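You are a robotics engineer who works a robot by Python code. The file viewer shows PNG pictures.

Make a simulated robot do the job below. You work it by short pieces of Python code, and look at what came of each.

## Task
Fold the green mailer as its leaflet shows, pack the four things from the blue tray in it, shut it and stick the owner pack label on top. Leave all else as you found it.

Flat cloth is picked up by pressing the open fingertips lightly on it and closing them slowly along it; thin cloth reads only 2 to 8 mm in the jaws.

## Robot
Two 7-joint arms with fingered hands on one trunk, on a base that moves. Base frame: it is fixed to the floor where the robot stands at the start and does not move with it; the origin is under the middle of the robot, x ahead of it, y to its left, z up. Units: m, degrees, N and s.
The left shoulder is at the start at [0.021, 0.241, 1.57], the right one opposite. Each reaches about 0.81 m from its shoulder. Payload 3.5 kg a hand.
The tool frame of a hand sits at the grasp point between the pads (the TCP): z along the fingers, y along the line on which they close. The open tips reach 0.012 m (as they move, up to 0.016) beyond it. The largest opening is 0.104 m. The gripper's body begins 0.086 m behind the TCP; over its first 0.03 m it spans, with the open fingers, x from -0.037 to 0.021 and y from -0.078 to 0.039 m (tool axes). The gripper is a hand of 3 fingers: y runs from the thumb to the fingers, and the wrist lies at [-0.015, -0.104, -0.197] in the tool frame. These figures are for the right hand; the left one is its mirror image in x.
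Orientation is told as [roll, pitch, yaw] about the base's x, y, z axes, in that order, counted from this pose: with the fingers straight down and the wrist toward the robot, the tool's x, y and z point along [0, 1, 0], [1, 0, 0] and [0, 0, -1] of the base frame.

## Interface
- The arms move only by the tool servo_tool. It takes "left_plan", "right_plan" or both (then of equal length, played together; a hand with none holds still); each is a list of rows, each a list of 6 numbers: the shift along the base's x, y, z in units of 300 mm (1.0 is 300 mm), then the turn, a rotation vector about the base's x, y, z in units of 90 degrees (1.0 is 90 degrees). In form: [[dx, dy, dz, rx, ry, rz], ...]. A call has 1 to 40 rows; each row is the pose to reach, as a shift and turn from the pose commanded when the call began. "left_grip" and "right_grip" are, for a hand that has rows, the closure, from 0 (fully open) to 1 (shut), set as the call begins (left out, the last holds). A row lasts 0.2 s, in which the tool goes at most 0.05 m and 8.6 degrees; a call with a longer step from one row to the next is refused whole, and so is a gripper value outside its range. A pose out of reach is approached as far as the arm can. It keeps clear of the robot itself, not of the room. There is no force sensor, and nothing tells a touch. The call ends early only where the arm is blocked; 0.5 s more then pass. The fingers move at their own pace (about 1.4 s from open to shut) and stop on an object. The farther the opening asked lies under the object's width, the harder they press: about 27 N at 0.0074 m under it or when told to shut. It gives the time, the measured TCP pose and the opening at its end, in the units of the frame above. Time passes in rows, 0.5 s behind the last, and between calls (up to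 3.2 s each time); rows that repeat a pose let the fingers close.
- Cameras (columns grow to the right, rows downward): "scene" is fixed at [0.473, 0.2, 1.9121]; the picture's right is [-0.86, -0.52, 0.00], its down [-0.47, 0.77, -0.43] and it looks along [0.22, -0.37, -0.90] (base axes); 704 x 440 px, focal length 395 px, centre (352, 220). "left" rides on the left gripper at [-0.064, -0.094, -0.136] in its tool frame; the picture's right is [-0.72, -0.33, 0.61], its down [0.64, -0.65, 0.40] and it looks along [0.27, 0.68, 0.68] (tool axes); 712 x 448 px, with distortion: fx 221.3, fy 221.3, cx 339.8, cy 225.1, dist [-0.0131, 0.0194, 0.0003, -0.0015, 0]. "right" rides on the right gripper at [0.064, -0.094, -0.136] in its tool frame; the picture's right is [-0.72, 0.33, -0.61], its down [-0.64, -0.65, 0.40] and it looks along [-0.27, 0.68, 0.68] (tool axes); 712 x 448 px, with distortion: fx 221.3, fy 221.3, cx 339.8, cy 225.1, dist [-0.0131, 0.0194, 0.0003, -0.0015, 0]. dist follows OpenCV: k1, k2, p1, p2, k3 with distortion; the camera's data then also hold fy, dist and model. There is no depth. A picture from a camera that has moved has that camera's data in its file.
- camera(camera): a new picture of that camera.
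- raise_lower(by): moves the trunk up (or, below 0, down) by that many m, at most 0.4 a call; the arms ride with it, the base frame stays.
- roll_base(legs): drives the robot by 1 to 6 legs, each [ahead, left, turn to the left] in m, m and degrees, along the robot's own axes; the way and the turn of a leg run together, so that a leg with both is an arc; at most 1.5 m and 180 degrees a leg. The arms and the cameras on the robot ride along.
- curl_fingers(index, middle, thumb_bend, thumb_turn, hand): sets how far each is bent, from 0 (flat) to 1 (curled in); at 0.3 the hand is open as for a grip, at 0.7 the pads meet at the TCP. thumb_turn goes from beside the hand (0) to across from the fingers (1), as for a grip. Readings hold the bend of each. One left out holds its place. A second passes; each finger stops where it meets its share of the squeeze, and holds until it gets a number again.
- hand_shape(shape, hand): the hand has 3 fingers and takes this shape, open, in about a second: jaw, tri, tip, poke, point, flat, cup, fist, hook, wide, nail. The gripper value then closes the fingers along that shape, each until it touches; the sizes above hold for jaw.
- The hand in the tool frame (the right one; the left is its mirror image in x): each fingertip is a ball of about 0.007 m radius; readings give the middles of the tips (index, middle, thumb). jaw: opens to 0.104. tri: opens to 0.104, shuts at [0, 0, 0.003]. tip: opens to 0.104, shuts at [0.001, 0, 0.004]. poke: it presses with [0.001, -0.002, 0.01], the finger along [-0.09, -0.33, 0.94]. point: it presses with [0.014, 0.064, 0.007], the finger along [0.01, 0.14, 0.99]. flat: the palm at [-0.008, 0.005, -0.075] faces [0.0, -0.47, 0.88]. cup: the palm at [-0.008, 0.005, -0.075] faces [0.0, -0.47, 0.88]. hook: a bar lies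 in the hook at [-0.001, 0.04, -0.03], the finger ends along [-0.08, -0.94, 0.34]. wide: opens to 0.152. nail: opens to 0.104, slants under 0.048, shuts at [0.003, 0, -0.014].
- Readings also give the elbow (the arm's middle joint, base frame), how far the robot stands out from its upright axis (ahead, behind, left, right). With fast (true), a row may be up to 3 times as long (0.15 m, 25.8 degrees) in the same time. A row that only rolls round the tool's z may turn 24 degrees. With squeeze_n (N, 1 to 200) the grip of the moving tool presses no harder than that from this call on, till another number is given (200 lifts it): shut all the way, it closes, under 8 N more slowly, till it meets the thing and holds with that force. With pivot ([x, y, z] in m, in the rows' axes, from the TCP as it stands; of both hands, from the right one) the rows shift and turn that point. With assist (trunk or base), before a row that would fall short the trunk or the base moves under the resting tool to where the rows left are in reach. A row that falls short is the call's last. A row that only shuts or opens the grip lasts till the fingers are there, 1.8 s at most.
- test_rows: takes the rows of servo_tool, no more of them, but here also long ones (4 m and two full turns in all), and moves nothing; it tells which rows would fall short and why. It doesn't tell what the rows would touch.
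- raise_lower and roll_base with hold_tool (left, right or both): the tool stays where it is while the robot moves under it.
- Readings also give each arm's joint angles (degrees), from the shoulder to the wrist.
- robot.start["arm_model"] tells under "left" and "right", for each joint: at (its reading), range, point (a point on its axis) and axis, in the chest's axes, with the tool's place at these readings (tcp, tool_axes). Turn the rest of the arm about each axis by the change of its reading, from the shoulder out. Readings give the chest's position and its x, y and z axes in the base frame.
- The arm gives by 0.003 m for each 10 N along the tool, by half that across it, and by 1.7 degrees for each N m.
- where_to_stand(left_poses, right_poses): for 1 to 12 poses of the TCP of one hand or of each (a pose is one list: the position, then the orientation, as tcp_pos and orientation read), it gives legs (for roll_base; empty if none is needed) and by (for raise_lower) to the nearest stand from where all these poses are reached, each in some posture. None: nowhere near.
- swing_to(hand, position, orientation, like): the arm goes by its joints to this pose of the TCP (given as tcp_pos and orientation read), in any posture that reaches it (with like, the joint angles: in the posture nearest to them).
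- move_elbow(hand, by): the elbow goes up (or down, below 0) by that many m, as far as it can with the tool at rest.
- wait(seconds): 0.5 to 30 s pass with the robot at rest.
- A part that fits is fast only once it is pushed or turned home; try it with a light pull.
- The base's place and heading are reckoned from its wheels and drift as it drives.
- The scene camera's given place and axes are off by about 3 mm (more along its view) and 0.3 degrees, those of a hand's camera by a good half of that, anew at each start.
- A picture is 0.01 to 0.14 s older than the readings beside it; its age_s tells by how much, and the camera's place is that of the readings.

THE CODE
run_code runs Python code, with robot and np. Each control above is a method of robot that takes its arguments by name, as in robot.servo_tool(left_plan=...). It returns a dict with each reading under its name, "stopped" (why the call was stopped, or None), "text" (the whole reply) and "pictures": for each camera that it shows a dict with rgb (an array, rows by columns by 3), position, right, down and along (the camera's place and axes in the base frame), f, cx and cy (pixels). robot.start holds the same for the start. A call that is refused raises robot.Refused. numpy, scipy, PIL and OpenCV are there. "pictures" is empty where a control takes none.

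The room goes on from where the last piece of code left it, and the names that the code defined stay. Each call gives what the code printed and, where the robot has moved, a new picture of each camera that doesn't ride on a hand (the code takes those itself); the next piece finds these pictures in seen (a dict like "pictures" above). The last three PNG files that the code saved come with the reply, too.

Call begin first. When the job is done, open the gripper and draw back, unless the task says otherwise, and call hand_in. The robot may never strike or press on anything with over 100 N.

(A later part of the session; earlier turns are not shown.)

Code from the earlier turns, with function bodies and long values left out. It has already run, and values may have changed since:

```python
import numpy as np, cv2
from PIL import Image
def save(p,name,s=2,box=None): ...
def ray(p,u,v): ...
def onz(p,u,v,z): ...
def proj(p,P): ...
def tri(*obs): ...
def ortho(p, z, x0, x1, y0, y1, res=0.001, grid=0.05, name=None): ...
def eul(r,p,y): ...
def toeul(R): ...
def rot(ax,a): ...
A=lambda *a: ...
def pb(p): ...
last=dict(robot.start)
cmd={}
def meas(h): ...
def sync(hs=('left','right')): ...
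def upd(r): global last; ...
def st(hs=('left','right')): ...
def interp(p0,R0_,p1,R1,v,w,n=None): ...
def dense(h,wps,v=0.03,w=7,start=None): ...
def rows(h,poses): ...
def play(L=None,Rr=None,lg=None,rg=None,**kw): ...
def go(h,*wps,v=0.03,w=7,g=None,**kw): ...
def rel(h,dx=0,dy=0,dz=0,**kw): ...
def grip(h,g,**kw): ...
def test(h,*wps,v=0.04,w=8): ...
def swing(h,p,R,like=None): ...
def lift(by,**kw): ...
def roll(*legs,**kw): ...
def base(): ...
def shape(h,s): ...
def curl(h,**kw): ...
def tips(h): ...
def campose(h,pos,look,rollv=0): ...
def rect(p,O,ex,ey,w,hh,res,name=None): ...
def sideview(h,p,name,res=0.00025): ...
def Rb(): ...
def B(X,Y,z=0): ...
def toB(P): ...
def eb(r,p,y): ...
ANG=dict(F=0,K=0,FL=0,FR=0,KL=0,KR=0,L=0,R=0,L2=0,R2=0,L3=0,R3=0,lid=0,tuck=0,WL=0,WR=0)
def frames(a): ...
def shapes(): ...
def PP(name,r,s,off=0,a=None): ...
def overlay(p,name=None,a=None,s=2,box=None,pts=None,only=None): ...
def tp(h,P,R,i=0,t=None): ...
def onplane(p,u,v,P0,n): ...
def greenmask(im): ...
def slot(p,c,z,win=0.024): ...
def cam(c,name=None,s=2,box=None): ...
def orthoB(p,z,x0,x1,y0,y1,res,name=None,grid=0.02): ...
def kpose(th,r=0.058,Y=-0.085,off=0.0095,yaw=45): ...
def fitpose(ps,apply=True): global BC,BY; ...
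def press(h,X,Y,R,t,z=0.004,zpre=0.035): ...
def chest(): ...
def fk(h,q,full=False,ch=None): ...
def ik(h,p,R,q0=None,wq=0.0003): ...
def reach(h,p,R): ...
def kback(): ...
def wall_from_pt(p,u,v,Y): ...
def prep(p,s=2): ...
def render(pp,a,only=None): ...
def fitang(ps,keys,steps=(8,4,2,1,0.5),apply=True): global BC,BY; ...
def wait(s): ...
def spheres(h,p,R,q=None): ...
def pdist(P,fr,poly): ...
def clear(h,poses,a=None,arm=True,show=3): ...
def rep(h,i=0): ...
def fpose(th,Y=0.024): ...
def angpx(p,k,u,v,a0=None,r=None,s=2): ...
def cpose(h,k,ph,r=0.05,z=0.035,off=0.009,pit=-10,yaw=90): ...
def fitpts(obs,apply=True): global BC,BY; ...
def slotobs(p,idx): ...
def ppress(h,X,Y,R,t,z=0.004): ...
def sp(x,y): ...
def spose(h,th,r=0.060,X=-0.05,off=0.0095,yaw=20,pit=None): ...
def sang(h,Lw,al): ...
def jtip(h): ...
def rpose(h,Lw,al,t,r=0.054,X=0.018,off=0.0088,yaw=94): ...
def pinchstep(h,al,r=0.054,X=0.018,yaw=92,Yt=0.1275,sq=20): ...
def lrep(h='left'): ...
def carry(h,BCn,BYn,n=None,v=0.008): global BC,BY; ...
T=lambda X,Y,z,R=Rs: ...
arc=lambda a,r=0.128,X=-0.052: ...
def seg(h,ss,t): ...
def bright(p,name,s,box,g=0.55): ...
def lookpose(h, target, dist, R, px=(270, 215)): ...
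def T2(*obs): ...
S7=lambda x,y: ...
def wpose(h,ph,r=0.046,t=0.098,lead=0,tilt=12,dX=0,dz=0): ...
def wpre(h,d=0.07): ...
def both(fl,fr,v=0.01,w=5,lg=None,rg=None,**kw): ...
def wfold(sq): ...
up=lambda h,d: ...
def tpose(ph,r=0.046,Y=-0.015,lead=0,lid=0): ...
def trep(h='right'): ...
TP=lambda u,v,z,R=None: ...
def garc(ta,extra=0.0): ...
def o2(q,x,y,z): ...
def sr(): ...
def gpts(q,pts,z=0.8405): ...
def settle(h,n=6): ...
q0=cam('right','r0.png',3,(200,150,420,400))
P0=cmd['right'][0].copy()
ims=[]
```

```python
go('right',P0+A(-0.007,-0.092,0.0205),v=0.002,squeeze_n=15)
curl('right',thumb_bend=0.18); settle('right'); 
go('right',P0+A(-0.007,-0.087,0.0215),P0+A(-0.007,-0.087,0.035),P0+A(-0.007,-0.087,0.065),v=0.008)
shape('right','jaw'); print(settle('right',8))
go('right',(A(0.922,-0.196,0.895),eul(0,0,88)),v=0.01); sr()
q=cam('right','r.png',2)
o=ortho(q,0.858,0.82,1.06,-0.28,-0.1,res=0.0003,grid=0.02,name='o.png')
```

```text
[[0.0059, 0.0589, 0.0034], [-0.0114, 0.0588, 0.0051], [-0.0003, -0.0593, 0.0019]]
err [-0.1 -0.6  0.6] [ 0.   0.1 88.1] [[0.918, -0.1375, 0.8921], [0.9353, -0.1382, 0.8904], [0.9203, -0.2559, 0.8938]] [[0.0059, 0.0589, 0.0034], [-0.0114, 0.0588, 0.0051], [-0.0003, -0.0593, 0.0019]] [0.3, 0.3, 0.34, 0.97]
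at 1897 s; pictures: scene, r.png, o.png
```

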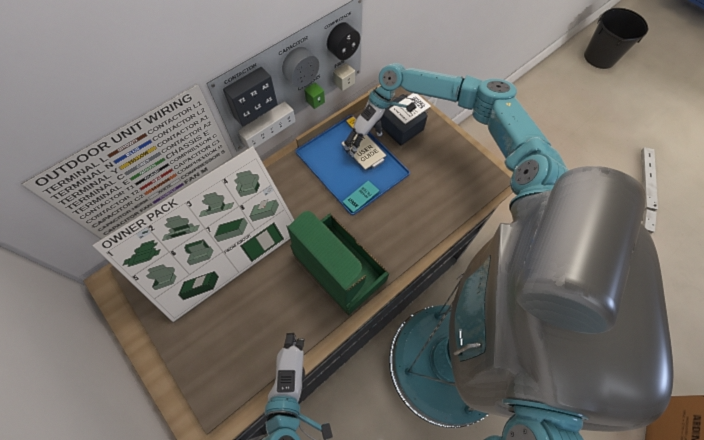

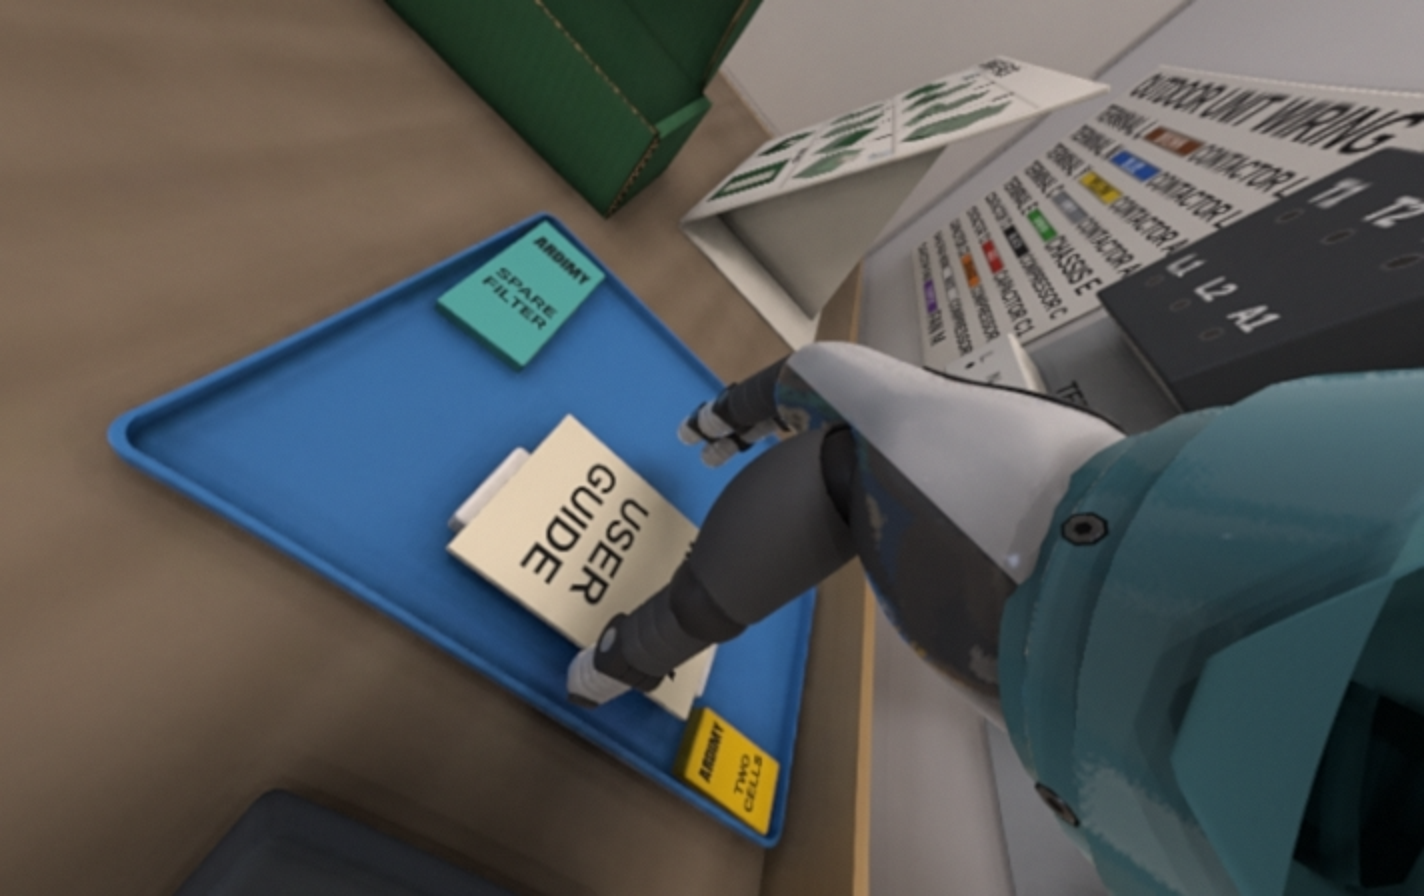

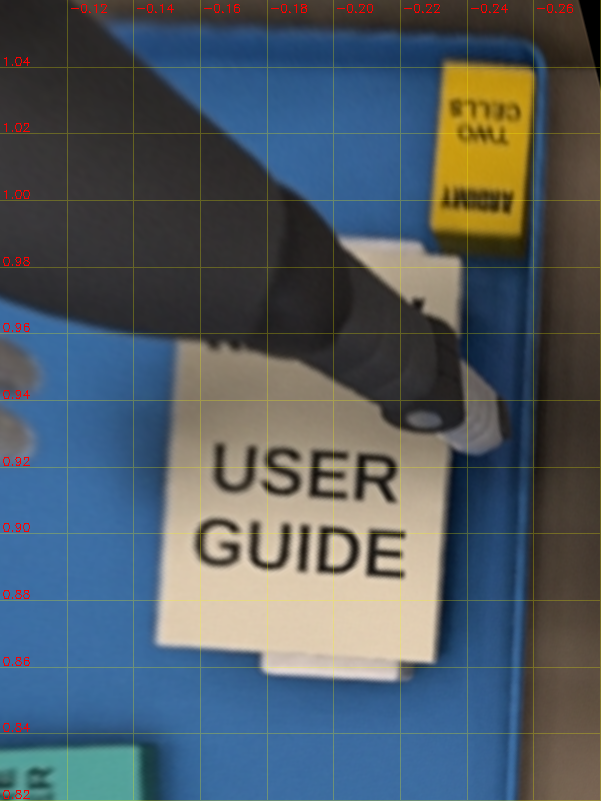

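```python
Rq=eul(0,0,86.5)
go('right',(A(0.9235,-0.1925,0.875),Rq),v=0.008,g=0.05); go('right',(A(0.9235,-0.1925,0.8578),Rq),v=0.004); sr()
grip('right',1.0,squeeze_n=12); settle('right'); sr(); print(last['right_grip_width'])
go('right',cmd['right'][0]+A(0,0,0.012),v=0.004); sr(); print(last['right_grip_width'])
q=cam('right','r.png',2)
```

```text
err [-1.  -0.4 -1.5] [ 0.2  0.1 86.6] [[0.9198, -0.136, 0.8525], [0.9365, -0.1369, 0.8523], [0.9192, -0.2496, 0.8544]] [[0.0061, 0.0567, 0.0037], [-0.0106, 0.0568, 0.0039], [0.0, -0.0568, 0.002]] [0.32, 0.32, 0.33, 0.97]
err [-1.  -0.4 -1.4] [ 0.1  0.1 86.6] [[0.9198, -0.1433, 0.852], [0.9362, -0.1454, 0.8518], [0.92, -0.2403, 0.8532]] [[0.0057, 0.0494, 0.0043], [-0.0108, 0.0483, 0.0045], [-0.0003, -0.0474, 0.0033]] [0.39, 0.39, 0.42, 0.99]
0.0777
err [0.1 0.1 0.1] [ 0.1  0.1 86.5] [[0.9209, -0.1427, 0.8655], [0.9373, -0.1448, 0.8653], [0.921, -0.2397, 0.8667]] [[0.0057, 0.0494, 0.0043], [-0.0108, 0.0483, 0.0045], [-0.0003, -0.0474, 0.0033]] [0.39, 0.39, 0.42, 0.99]
0.0777
at 1902 s; pictures: scene, r.png
```

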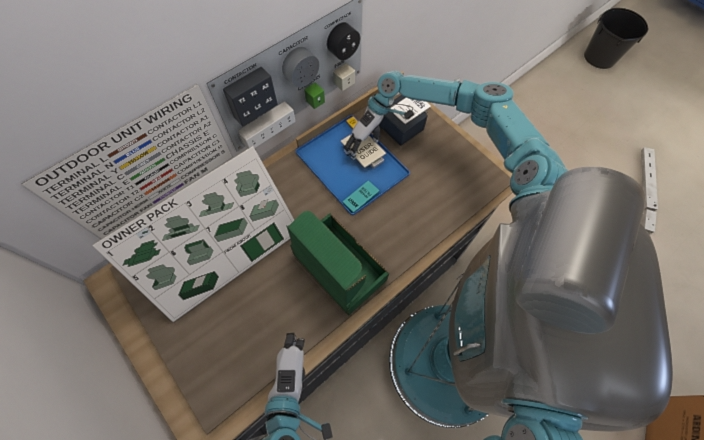

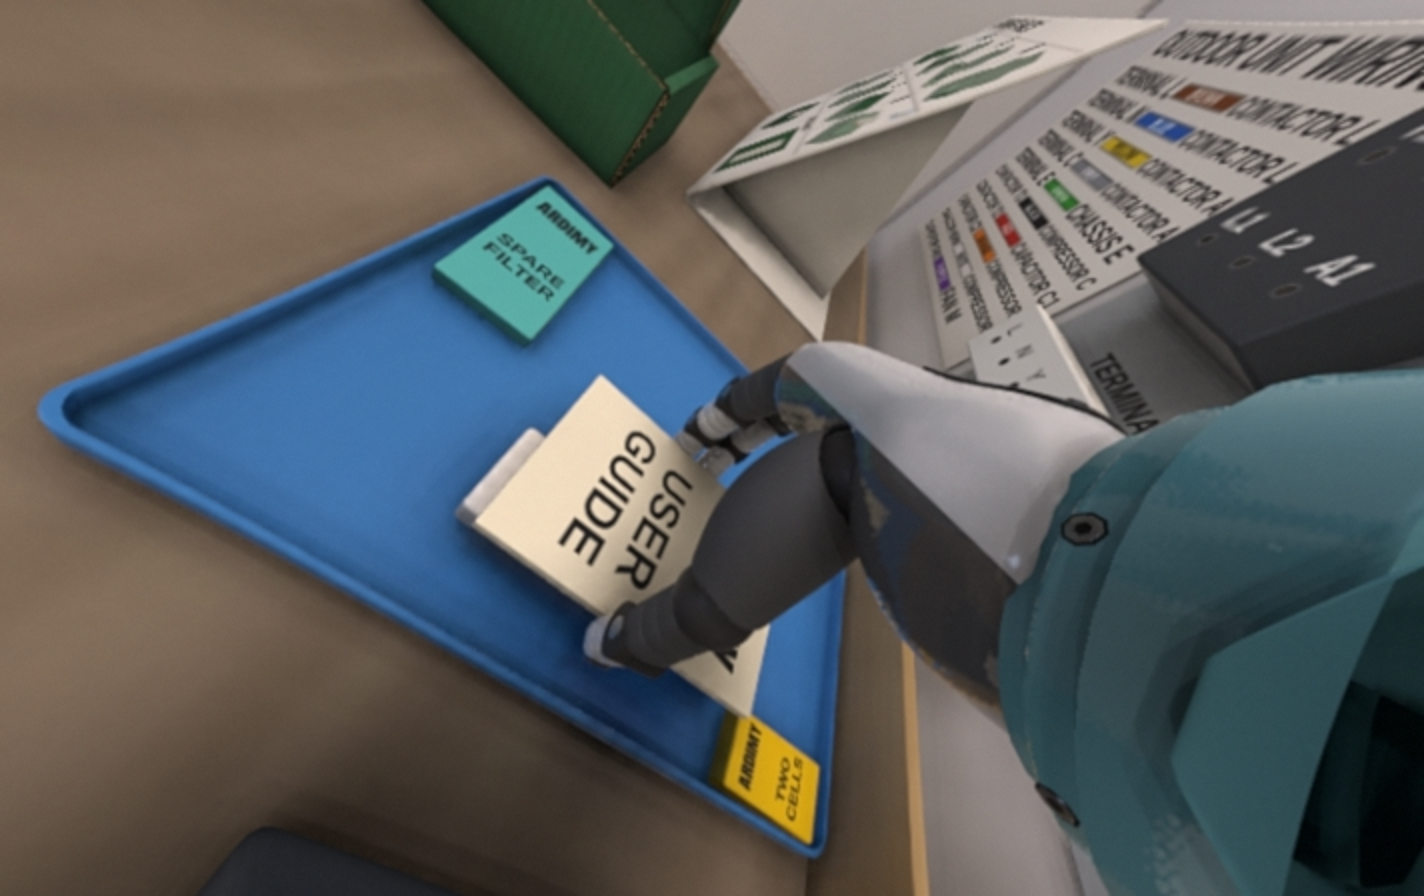

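```python
Rp=eb(0,0,180); print(toeul(Rp))
Y0=0.02
wp=[(B(0.13,Y0,0.105),Rp),(B(0.03,Y0,0.10),Rp),(B(0.012,Y0,0.085),Rp),(B(0.004,Y0,0.06),Rp),(B(0.003,Y0,0.012),Rp)]
for w_ in wp: clear('right',[w_])
print(test('right',cmd['right'][0]+A(0,0,0.05),*wp))
go('right',cmd['right'][0]+A(0,0,0.05),wp[0],v=0.025); st('right'); print(last['right_grip_width'])
q=cam('right'); overlay(q,'r.png',s=2); p=cam('scene'); overlay(p,'s.png',s=4,box=(230,170,480,380))
```

```text
[ 0.          0.         91.33788388]
right reach 0.314 [(('knuck', 'F'), 0.104, 0), (('knuck', 'tuck'), 0.105, 0), (('knuck', 'WL'), 0.123, 0)] [ 33.  64. -34. 126.  72. -63.  -7.]
right reach 0.362 [(('knuck', 'tuck'), 0.034, 0), (('palm2', 'tuck'), 0.034, 0), (('palm', 'tuck'), 0.048, 0)] [ 45.  42. -42. 115.  61. -73.  -3.]
right reach 0.377 [(('palm2', 'tuck'), 0.034, 0), (('palm', 'tuck'), 0.036, 0), (('knuck', 'tuck'), 0.041, 0)] [ 45.  38. -43. 111.  58. -72.  -4.]
right reach 0.389 [(('knuck', 'lid'), 0.036, 0), (('palm', 'tuck'), 0.045, 0), (('cuff', 'tuck'), 0.048, 0)] [ 43.  36. -44. 108.  56. -70.  -6.]
right reach 0.409 [(('knuck', 'lid'), 0.035, 0), (('palm', 'F'), 0.039, 0), (('knuck', 'K'), 0.041, 0)] [ 38.  34. -44. 102.  52. -65. -11.]
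every row is in reach
right fingertips at the last pose, as now bent (base frame): [[0.71, -0.056, 0.839], [0.727, -0.061, 0.839], [0.689, -0.149, 0.84]]
right pos [ 0.7044 -0.0109  0.9359] rpy [-0.2  0.  91.1] err mm [ 0.4  0.2 -0.1] deg 0.3 w 0.0786 J [40.5, 67.3, -43.4, 126.6, 73.1, -58.4, -4.5] elb [ 0.68 -0.39  1.12]
0.0786
at 1905 s; pictures: scene, r.png, s.png
```

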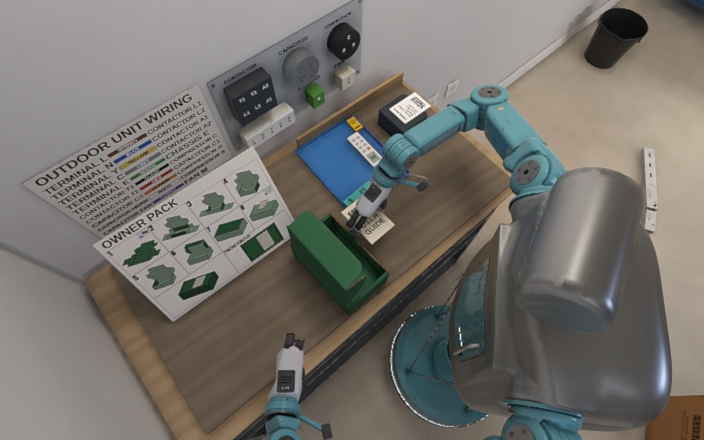

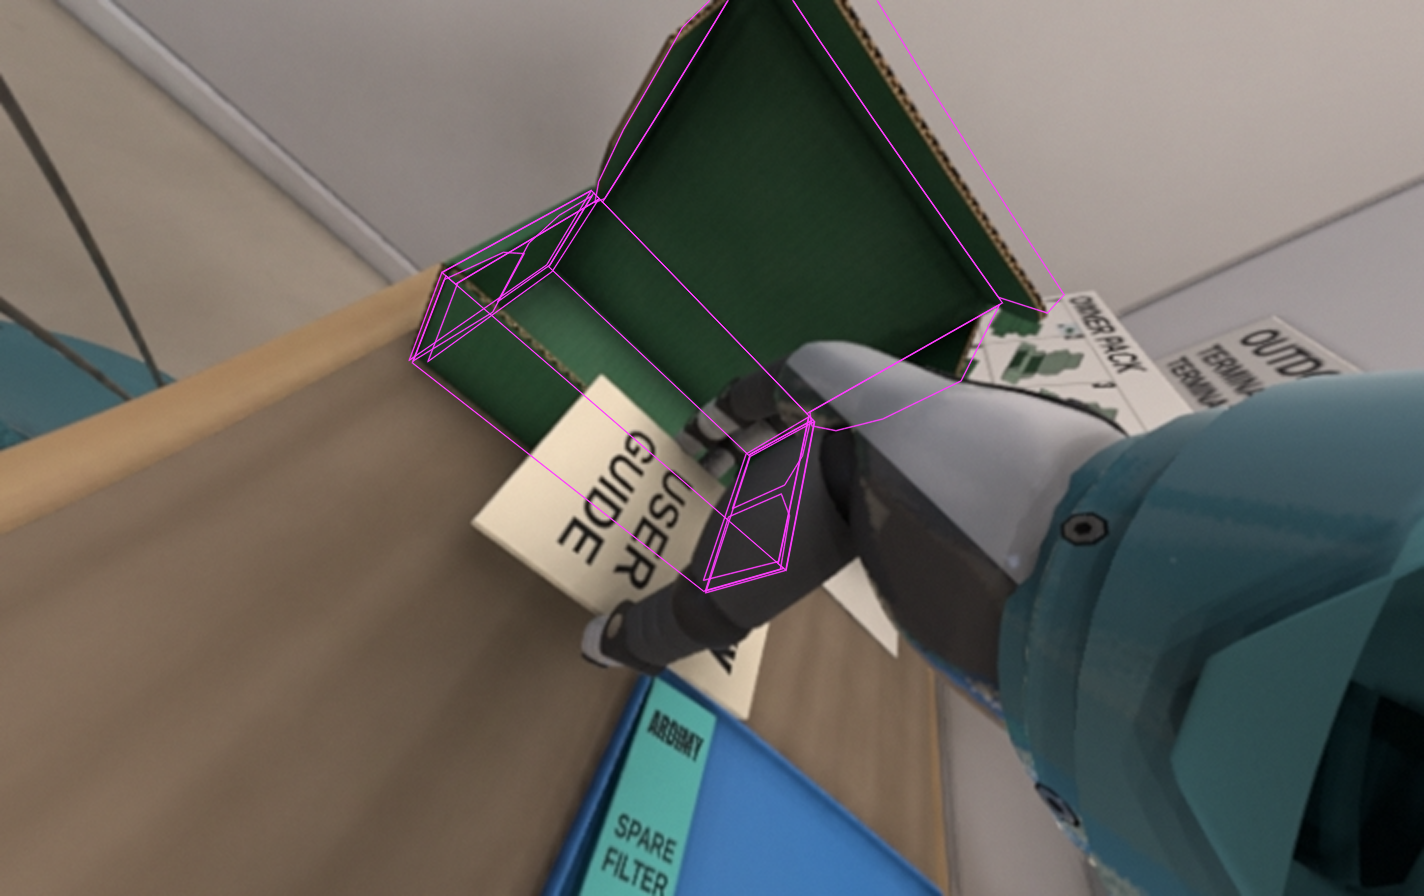

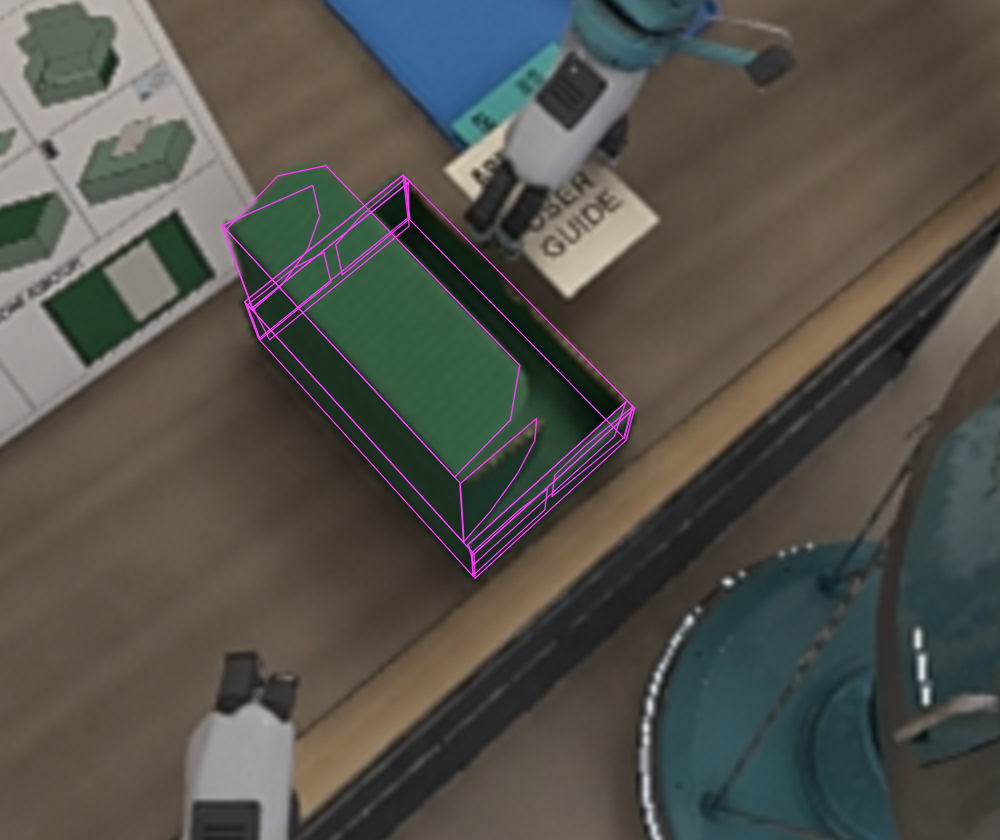

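```python
ANG['tuck']=76
clear('right',[(B(0.002,Y0,0.092),Rp)])
go('right',B(0.03,Y0,0.10),B(0.002,Y0,0.092),v=0.02); go('right',B(0.001,Y0,0.055),v=0.01); st('right')
q=cam('right'); overlay(q,'r.png',s=2)
```

```text
right reach 0.381 [(('palm2', 'tuck'), 0.017, 0), (('palm', 'tuck'), 0.019, 0), (('knuck', 'tuck'), 0.027, 0)] [ 54.  41. -53. 110.  61. -68.   1.]
right pos [0.6996 0.1165 0.8854] rpy [-0.2  0.  91.4] err mm [-1.3 -1.3 -0.6] deg 0.2 w 0.0797 J [48.7, 39.5, -53.1, 106.9, 57.8, -63.9, -2.4] elb [ 0.69 -0.26  1.04]
at 1909 s; pictures: scene, r.png
```

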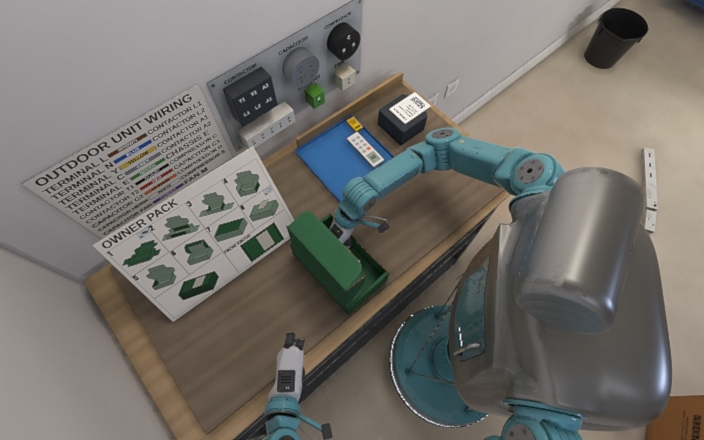

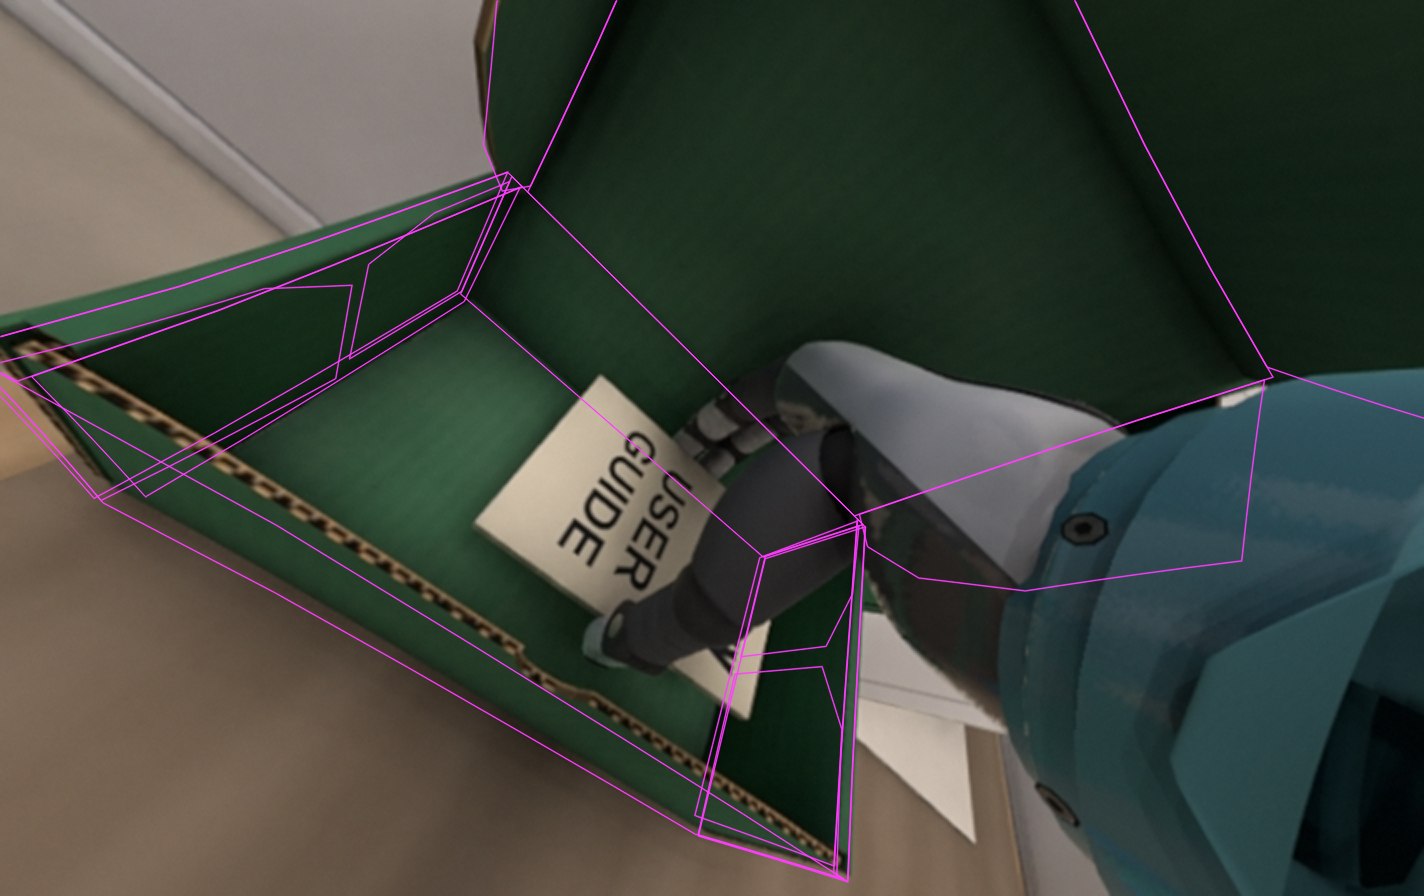

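```python
go('right',B(0.000,Y0,0.016),v=0.008); sr()
grip('right',0.12); settle('right'); sr(); print(last['right_grip_width'])
go('right',B(0.000,Y0,0.04),v=0.008); grip('right',0.45)
go('right',B(0.002,Y0,0.06),B(0.012,Y0,0.092),B(0.05,Y0,0.105),v=0.02)
q=cam('right'); overlay(q,'r.png',s=2)
```

```text
err [ 0.9  0.4 -0.4] [-0.2  0.  91.4] [[0.6944, 0.1666, 0.8434], [0.7114, 0.1678, 0.8421], [0.7032, 0.0718, 0.8433]] [[0.0062, 0.0475, 0.0032], [-0.0108, 0.0483, 0.0045], [-0.0003, -0.0474, 0.0033]] [0.39, 0.39, 0.4, 0.99]
err [ 0.7  0.3 -0.3] [-0.2 -0.1 91.5] [[0.6941, 0.1718, 0.8426], [0.7116, 0.1733, 0.844], [0.7029, 0.0665, 0.844]] [[0.0061, 0.0529, 0.0042], [-0.0114, 0.0539, 0.0028], [0.0001, -0.0526, 0.0026]] [0.34, 0.34, 0.36, 0.98]
0.0909
at 1918 s; pictures: scene, r.png
```

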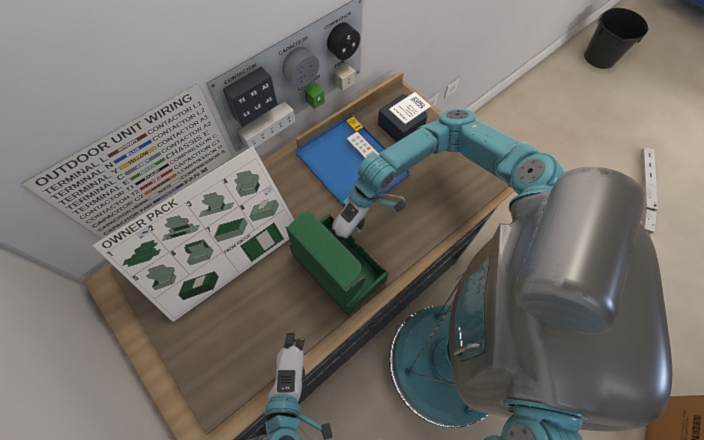

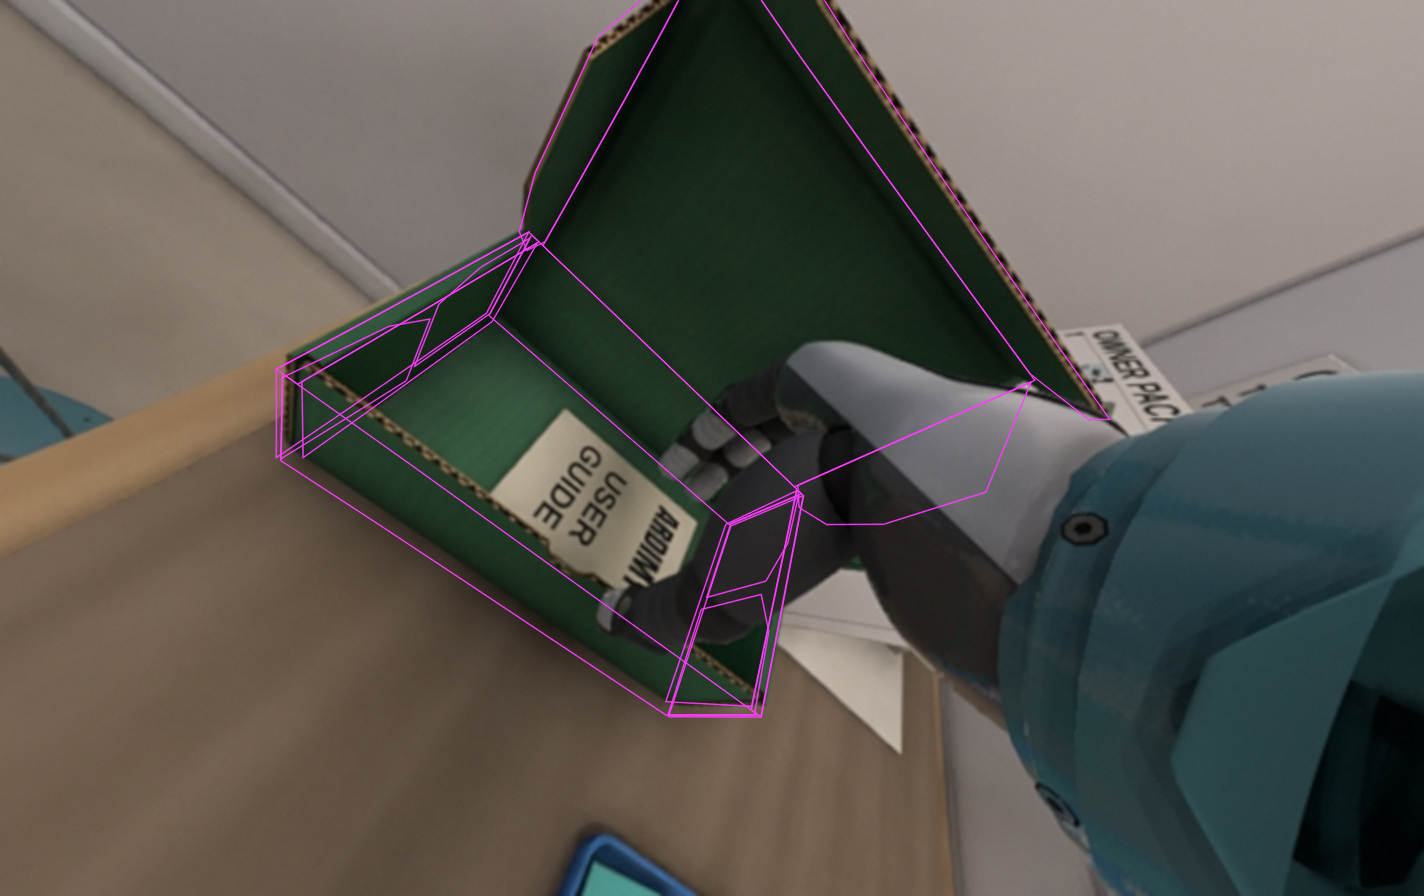

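```python
Rq=eul(0,0,87.7)
go('right',B(0.13,Y0,0.105),(A(0.92,-0.198,0.90),Rq),v=0.035,g=0.3); settle('right'); st('right')
q=cam('right','r.png',2)
o=ortho(q,0.853,0.82,1.06,-0.28,-0.1,res=0.0003,grid=0.02,name='o.png')
```

```text
right pos [ 0.9195 -0.1991  0.9003] rpy [-0.2  0.3 87.8] err mm [-0.5 -1.1  0.3] deg 0.4 w 0.0733 J [37.5, 72.1, -34.1, 71.2, 109.9, -66.4, -68.2] elb [ 0.67 -0.41  1.14]
at 1921 s; pictures: scene, r.png, o.png
```

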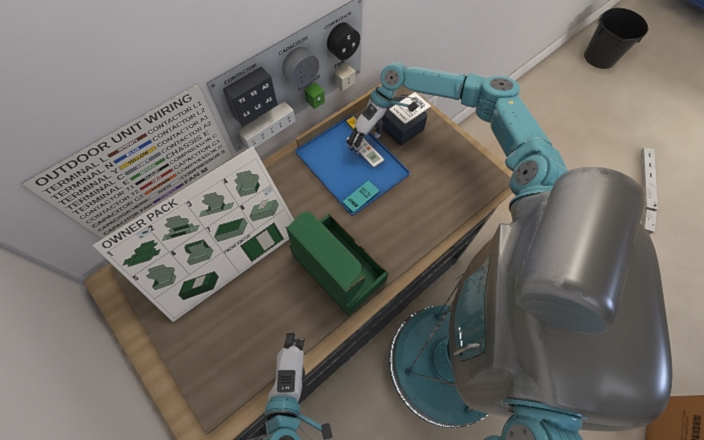

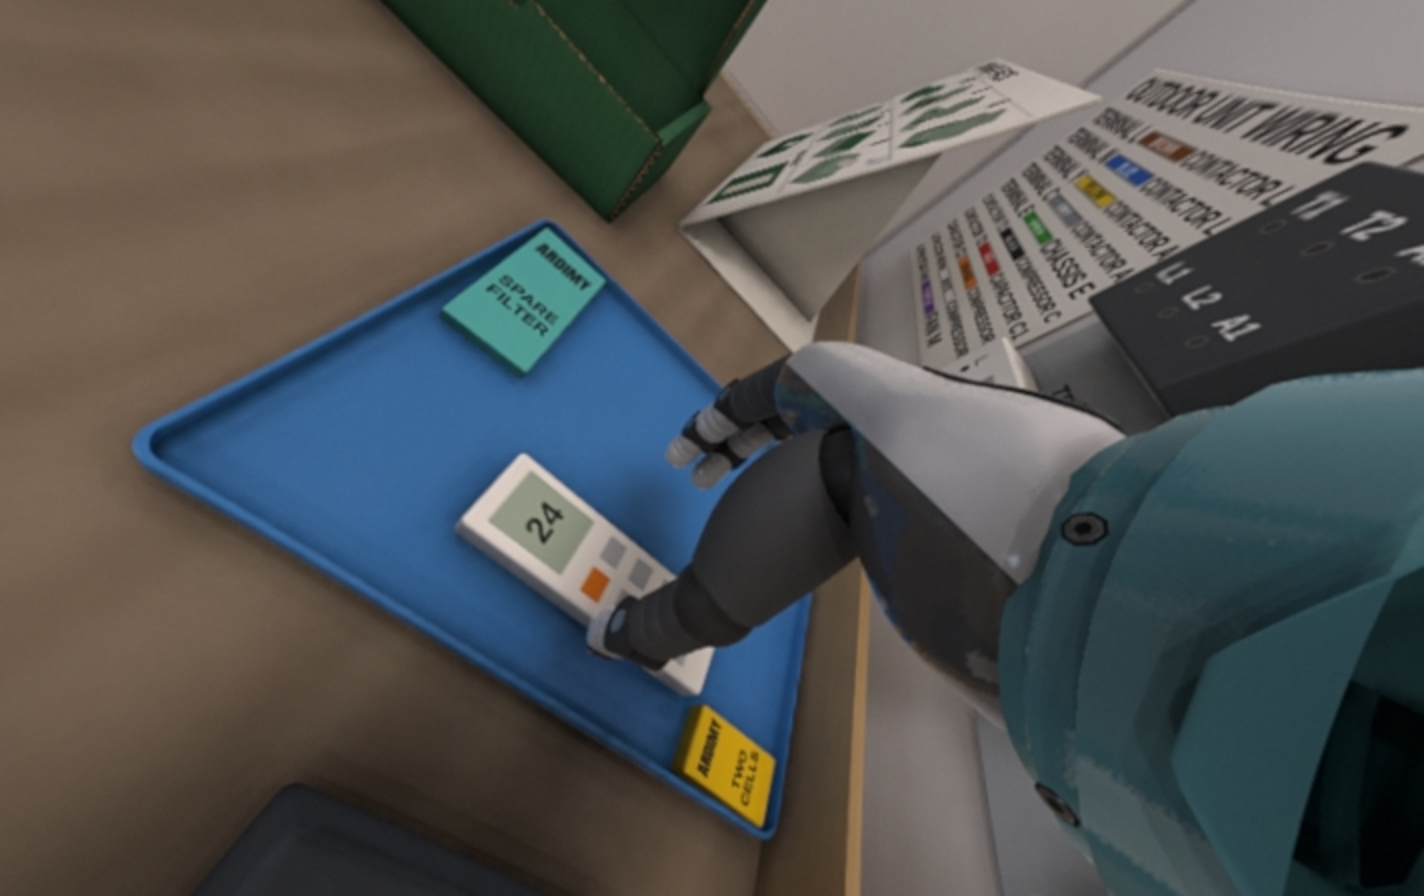

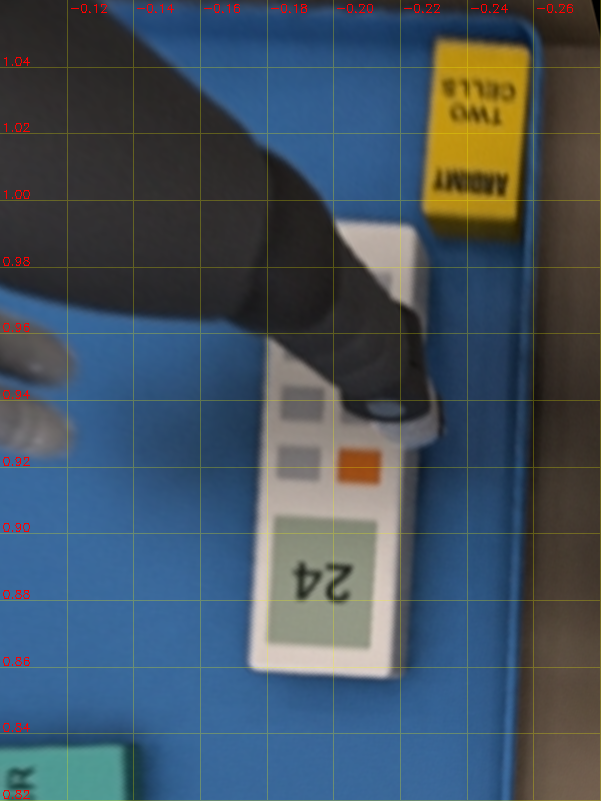

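```python
Rq=eul(0,0,86.8)
go('right',(A(0.9245,-0.200,0.87),Rq),v=0.012,g=0.38); go('right',(A(0.9245,-0.200,0.8495),Rq),v=0.006); sr()
grip('right',1.0,squeeze_n=15); settle('right'); sr(); print(last['right_grip_width'])
go('right',cmd['right'][0]+A(0,0,0.015),v=0.005); print(last['right_grip_width'])
Y0=0.012
go('right',cmd['right'][0]+A(0,0,0.04),(B(0.13,Y0,0.105),Rp),v=0.025); st('right')
for w_ in [(B(0.01,Y0,0.095),Rp),(B(-0.02,Y0,0.06),Rp),(B(-0.022,Y0,0.02),Rp)]: clear('right',[w_])
q=cam('right'); overlay(q,'r.png',s=2)
```

```text
err [-0.4 -1.3 -0.9] [-0.1  0.3 87. ] [[0.9209, -0.1618, 0.8439], [0.9372, -0.1631, 0.8443], [0.9219, -0.2409, 0.8462]] [[0.0052, 0.0393, 0.0045], [-0.0111, 0.0388, 0.0041], [0.0001, -0.0397, 0.0026]] [0.45, 0.45, 0.45, 0.99]
err [-0.4 -1.  -0.5] [-0.1  0.3 86.9] [[0.9192, -0.1765, 0.8457], [0.9358, -0.1768, 0.8449], [0.9227, -0.2299, 0.846]] [[0.0062, 0.0243, 0.0032], [-0.0104, 0.0249, 0.004], [-0.0002, -0.0289, 0.0032]] [0.57, 0.57, 0.55, 1.0]
0.0363
0.0363
right pos [ 0.6969 -0.0109  0.9358] rpy [-0.1  0.3 91.3] err mm [ 1.   0.4 -0.2] deg 0.3 w 0.0359 J [39.7, 67.1, -43.3, 127.8, 72.0, -58.7, -3.4] elb [ 0.68 -0.39  1.11]
right reach 0.372 [(('palm2', 'tuck'), 0.018, 0), (('palm', 'tuck'), 0.026, 0), (('knuck', 'tuck'), 0.026, 0)] [ 52.  42. -52. 112.  61. -68.   2.]
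right reach 0.401 [(('knuck', 'lid'), 0.012, 0), (('cuff', 'tuck'), 0.021, 0), (('palm', 'tuck'), 0.024, 0)] [ 51.  36. -55. 105.  56. -65.  -0.]
right reach 0.417 [(('knuck', 'lid'), 0.01, 0), (('knuck', 'K'), 0.025, 0), (('palm2', 'lid'), 0.034, 0)] [ 48.  34. -56. 100.  54. -60.  -3.]
at 1930 s; pictures: scene, r.png
```

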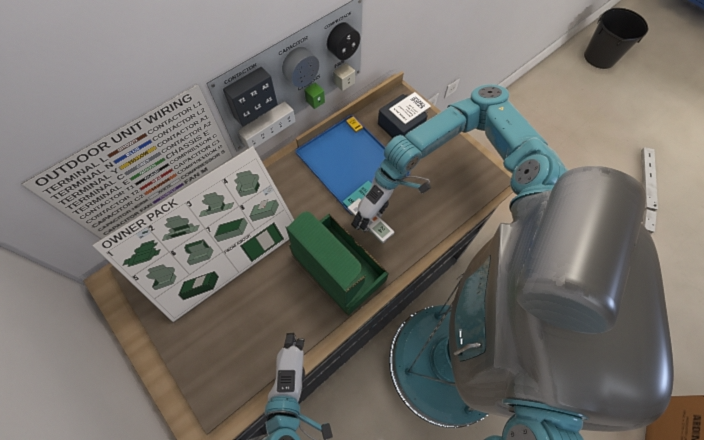

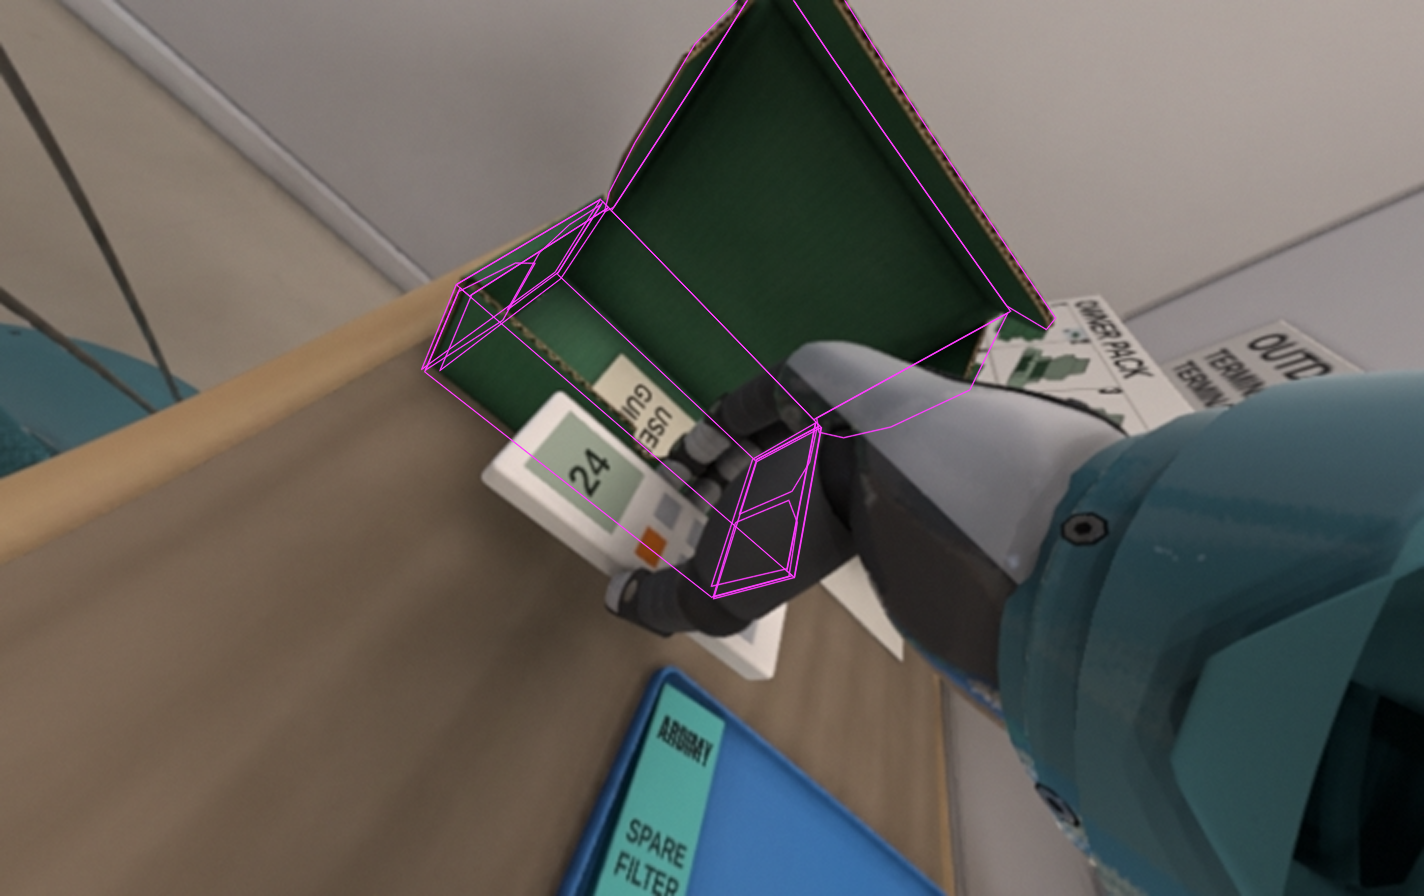

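```python
Rp6=eb(0,-6,180); Y0=0.015
go('right',(B(0.03,Y0,0.10),Rp6),B(0.0,Y0,0.085),v=0.02); go('right',B(-0.009,Y0,0.05),v=0.01); go('right',B(-0.009,Y0,0.0235),v=0.006); sr()
grip('right',0.5); settle('right'); sr()
go('right',B(-0.008,Y0,0.045),v=0.008)
go('right',B(0.004,Y0,0.07),B(0.02,Y0,0.095),(B(0.05,Y0,0.105),Rp),v=0.02)
q=cam('right'); overlay(q,'r.png',s=2)
```

```text
err [-0.3  0.6  0.5] [ 0.1 -6.1 91.4] [[0.6886, 0.1527, 0.8544], [0.7061, 0.1535, 0.8537], [0.6963, 0.0999, 0.8487]] [[0.0062, 0.0243, 0.0032], [-0.0114, 0.0246, 0.0039], [-0.0002, -0.0289, 0.0032]] [0.57, 0.57, 0.55, 1.0]
err [-0.4  0.7  0.6] [ 0.1 -6.  91.4] [[0.6895, 0.1617, 0.8543], [0.7053, 0.1622, 0.8552], [0.696, 0.0932, 0.8489]] [[0.0049, 0.0332, 0.0043], [-0.0109, 0.0334, 0.0034], [0.0001, -0.0356, 0.0025]] [0.5, 0.5, 0.49, 1.0]
at 1940 s; pictures: scene, r.png
```

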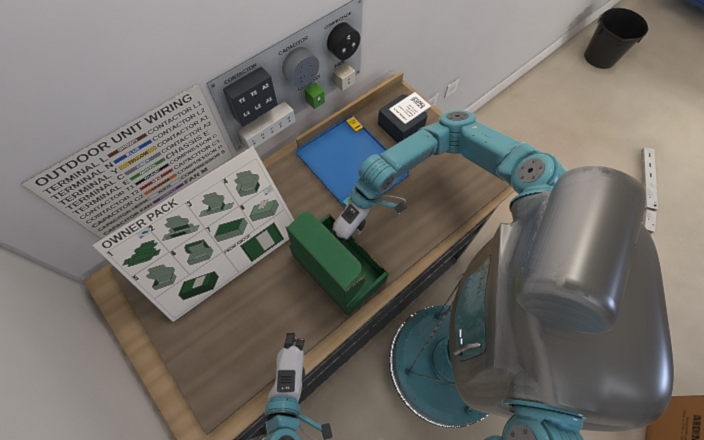

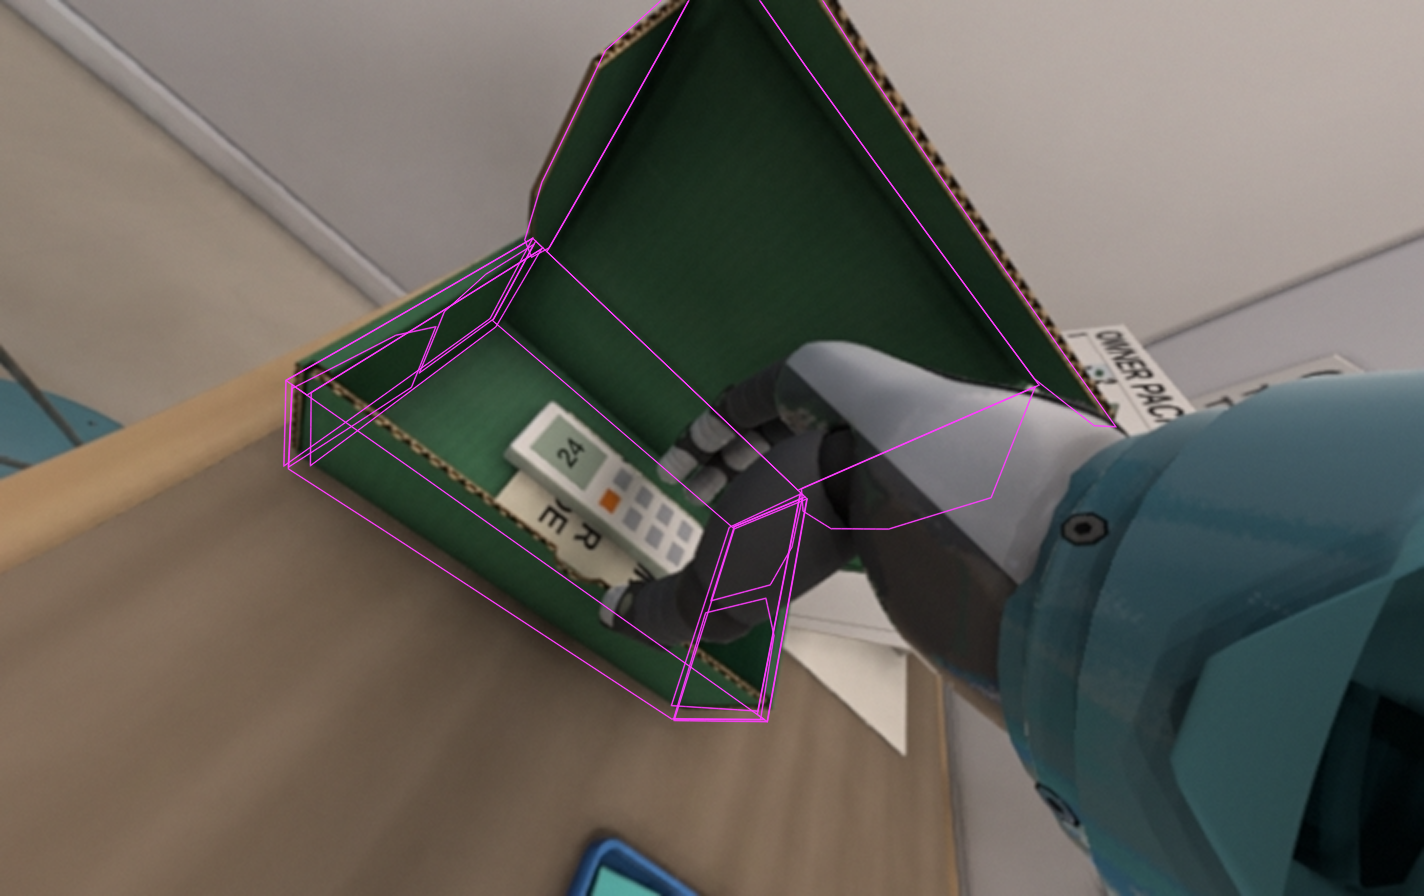

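```python
go('right',B(0.13,Y0,0.105),(A(0.76,-0.085,0.93),eul(0,0,60)),v=0.03)
print(test('right',(A(0.775,-0.08,0.90),eul(0,-12,0)),(A(0.775,-0.08,0.852),eul(0,-12,0)),(A(0.83,-0.08,0.85),eul(0,0,0))))
go('right',(A(0.79,-0.08,0.90),eul(0,-12,0)),v=0.03,squeeze_n=40); st('right')
shape('right','poke'); print(settle('right',8))
q=cam('right','r.png',2)
o=ortho(q,0.846,0.74,0.90,-0.18,0.02,res=0.0003,grid=0.02,name='o.png')
```

```text
every row is in reach
right fingertips at the last pose, as now bent (base frame): [[0.799, -0.334, 0.846], [0.795, -0.351, 0.846], [0.733, -0.32, 0.847]]
right pos [ 0.79   -0.0797  0.8994] rpy [ -0.2 -11.9   0.1] err mm [-0.   0.3 -0.6] deg 0.2 w 0.0526 J [25.6, 56.0, -43.3, 132.4, 3.9, -99.2, 87.6] elb [ 0.65 -0.37  1.05]
[[0.0019, 0.0018, 0.0032], [-0.0089, -0.0047, -0.0473], [0.006, -0.0028, -0.0409]]
at 1947 s; pictures: scene, r.png, o.png
```

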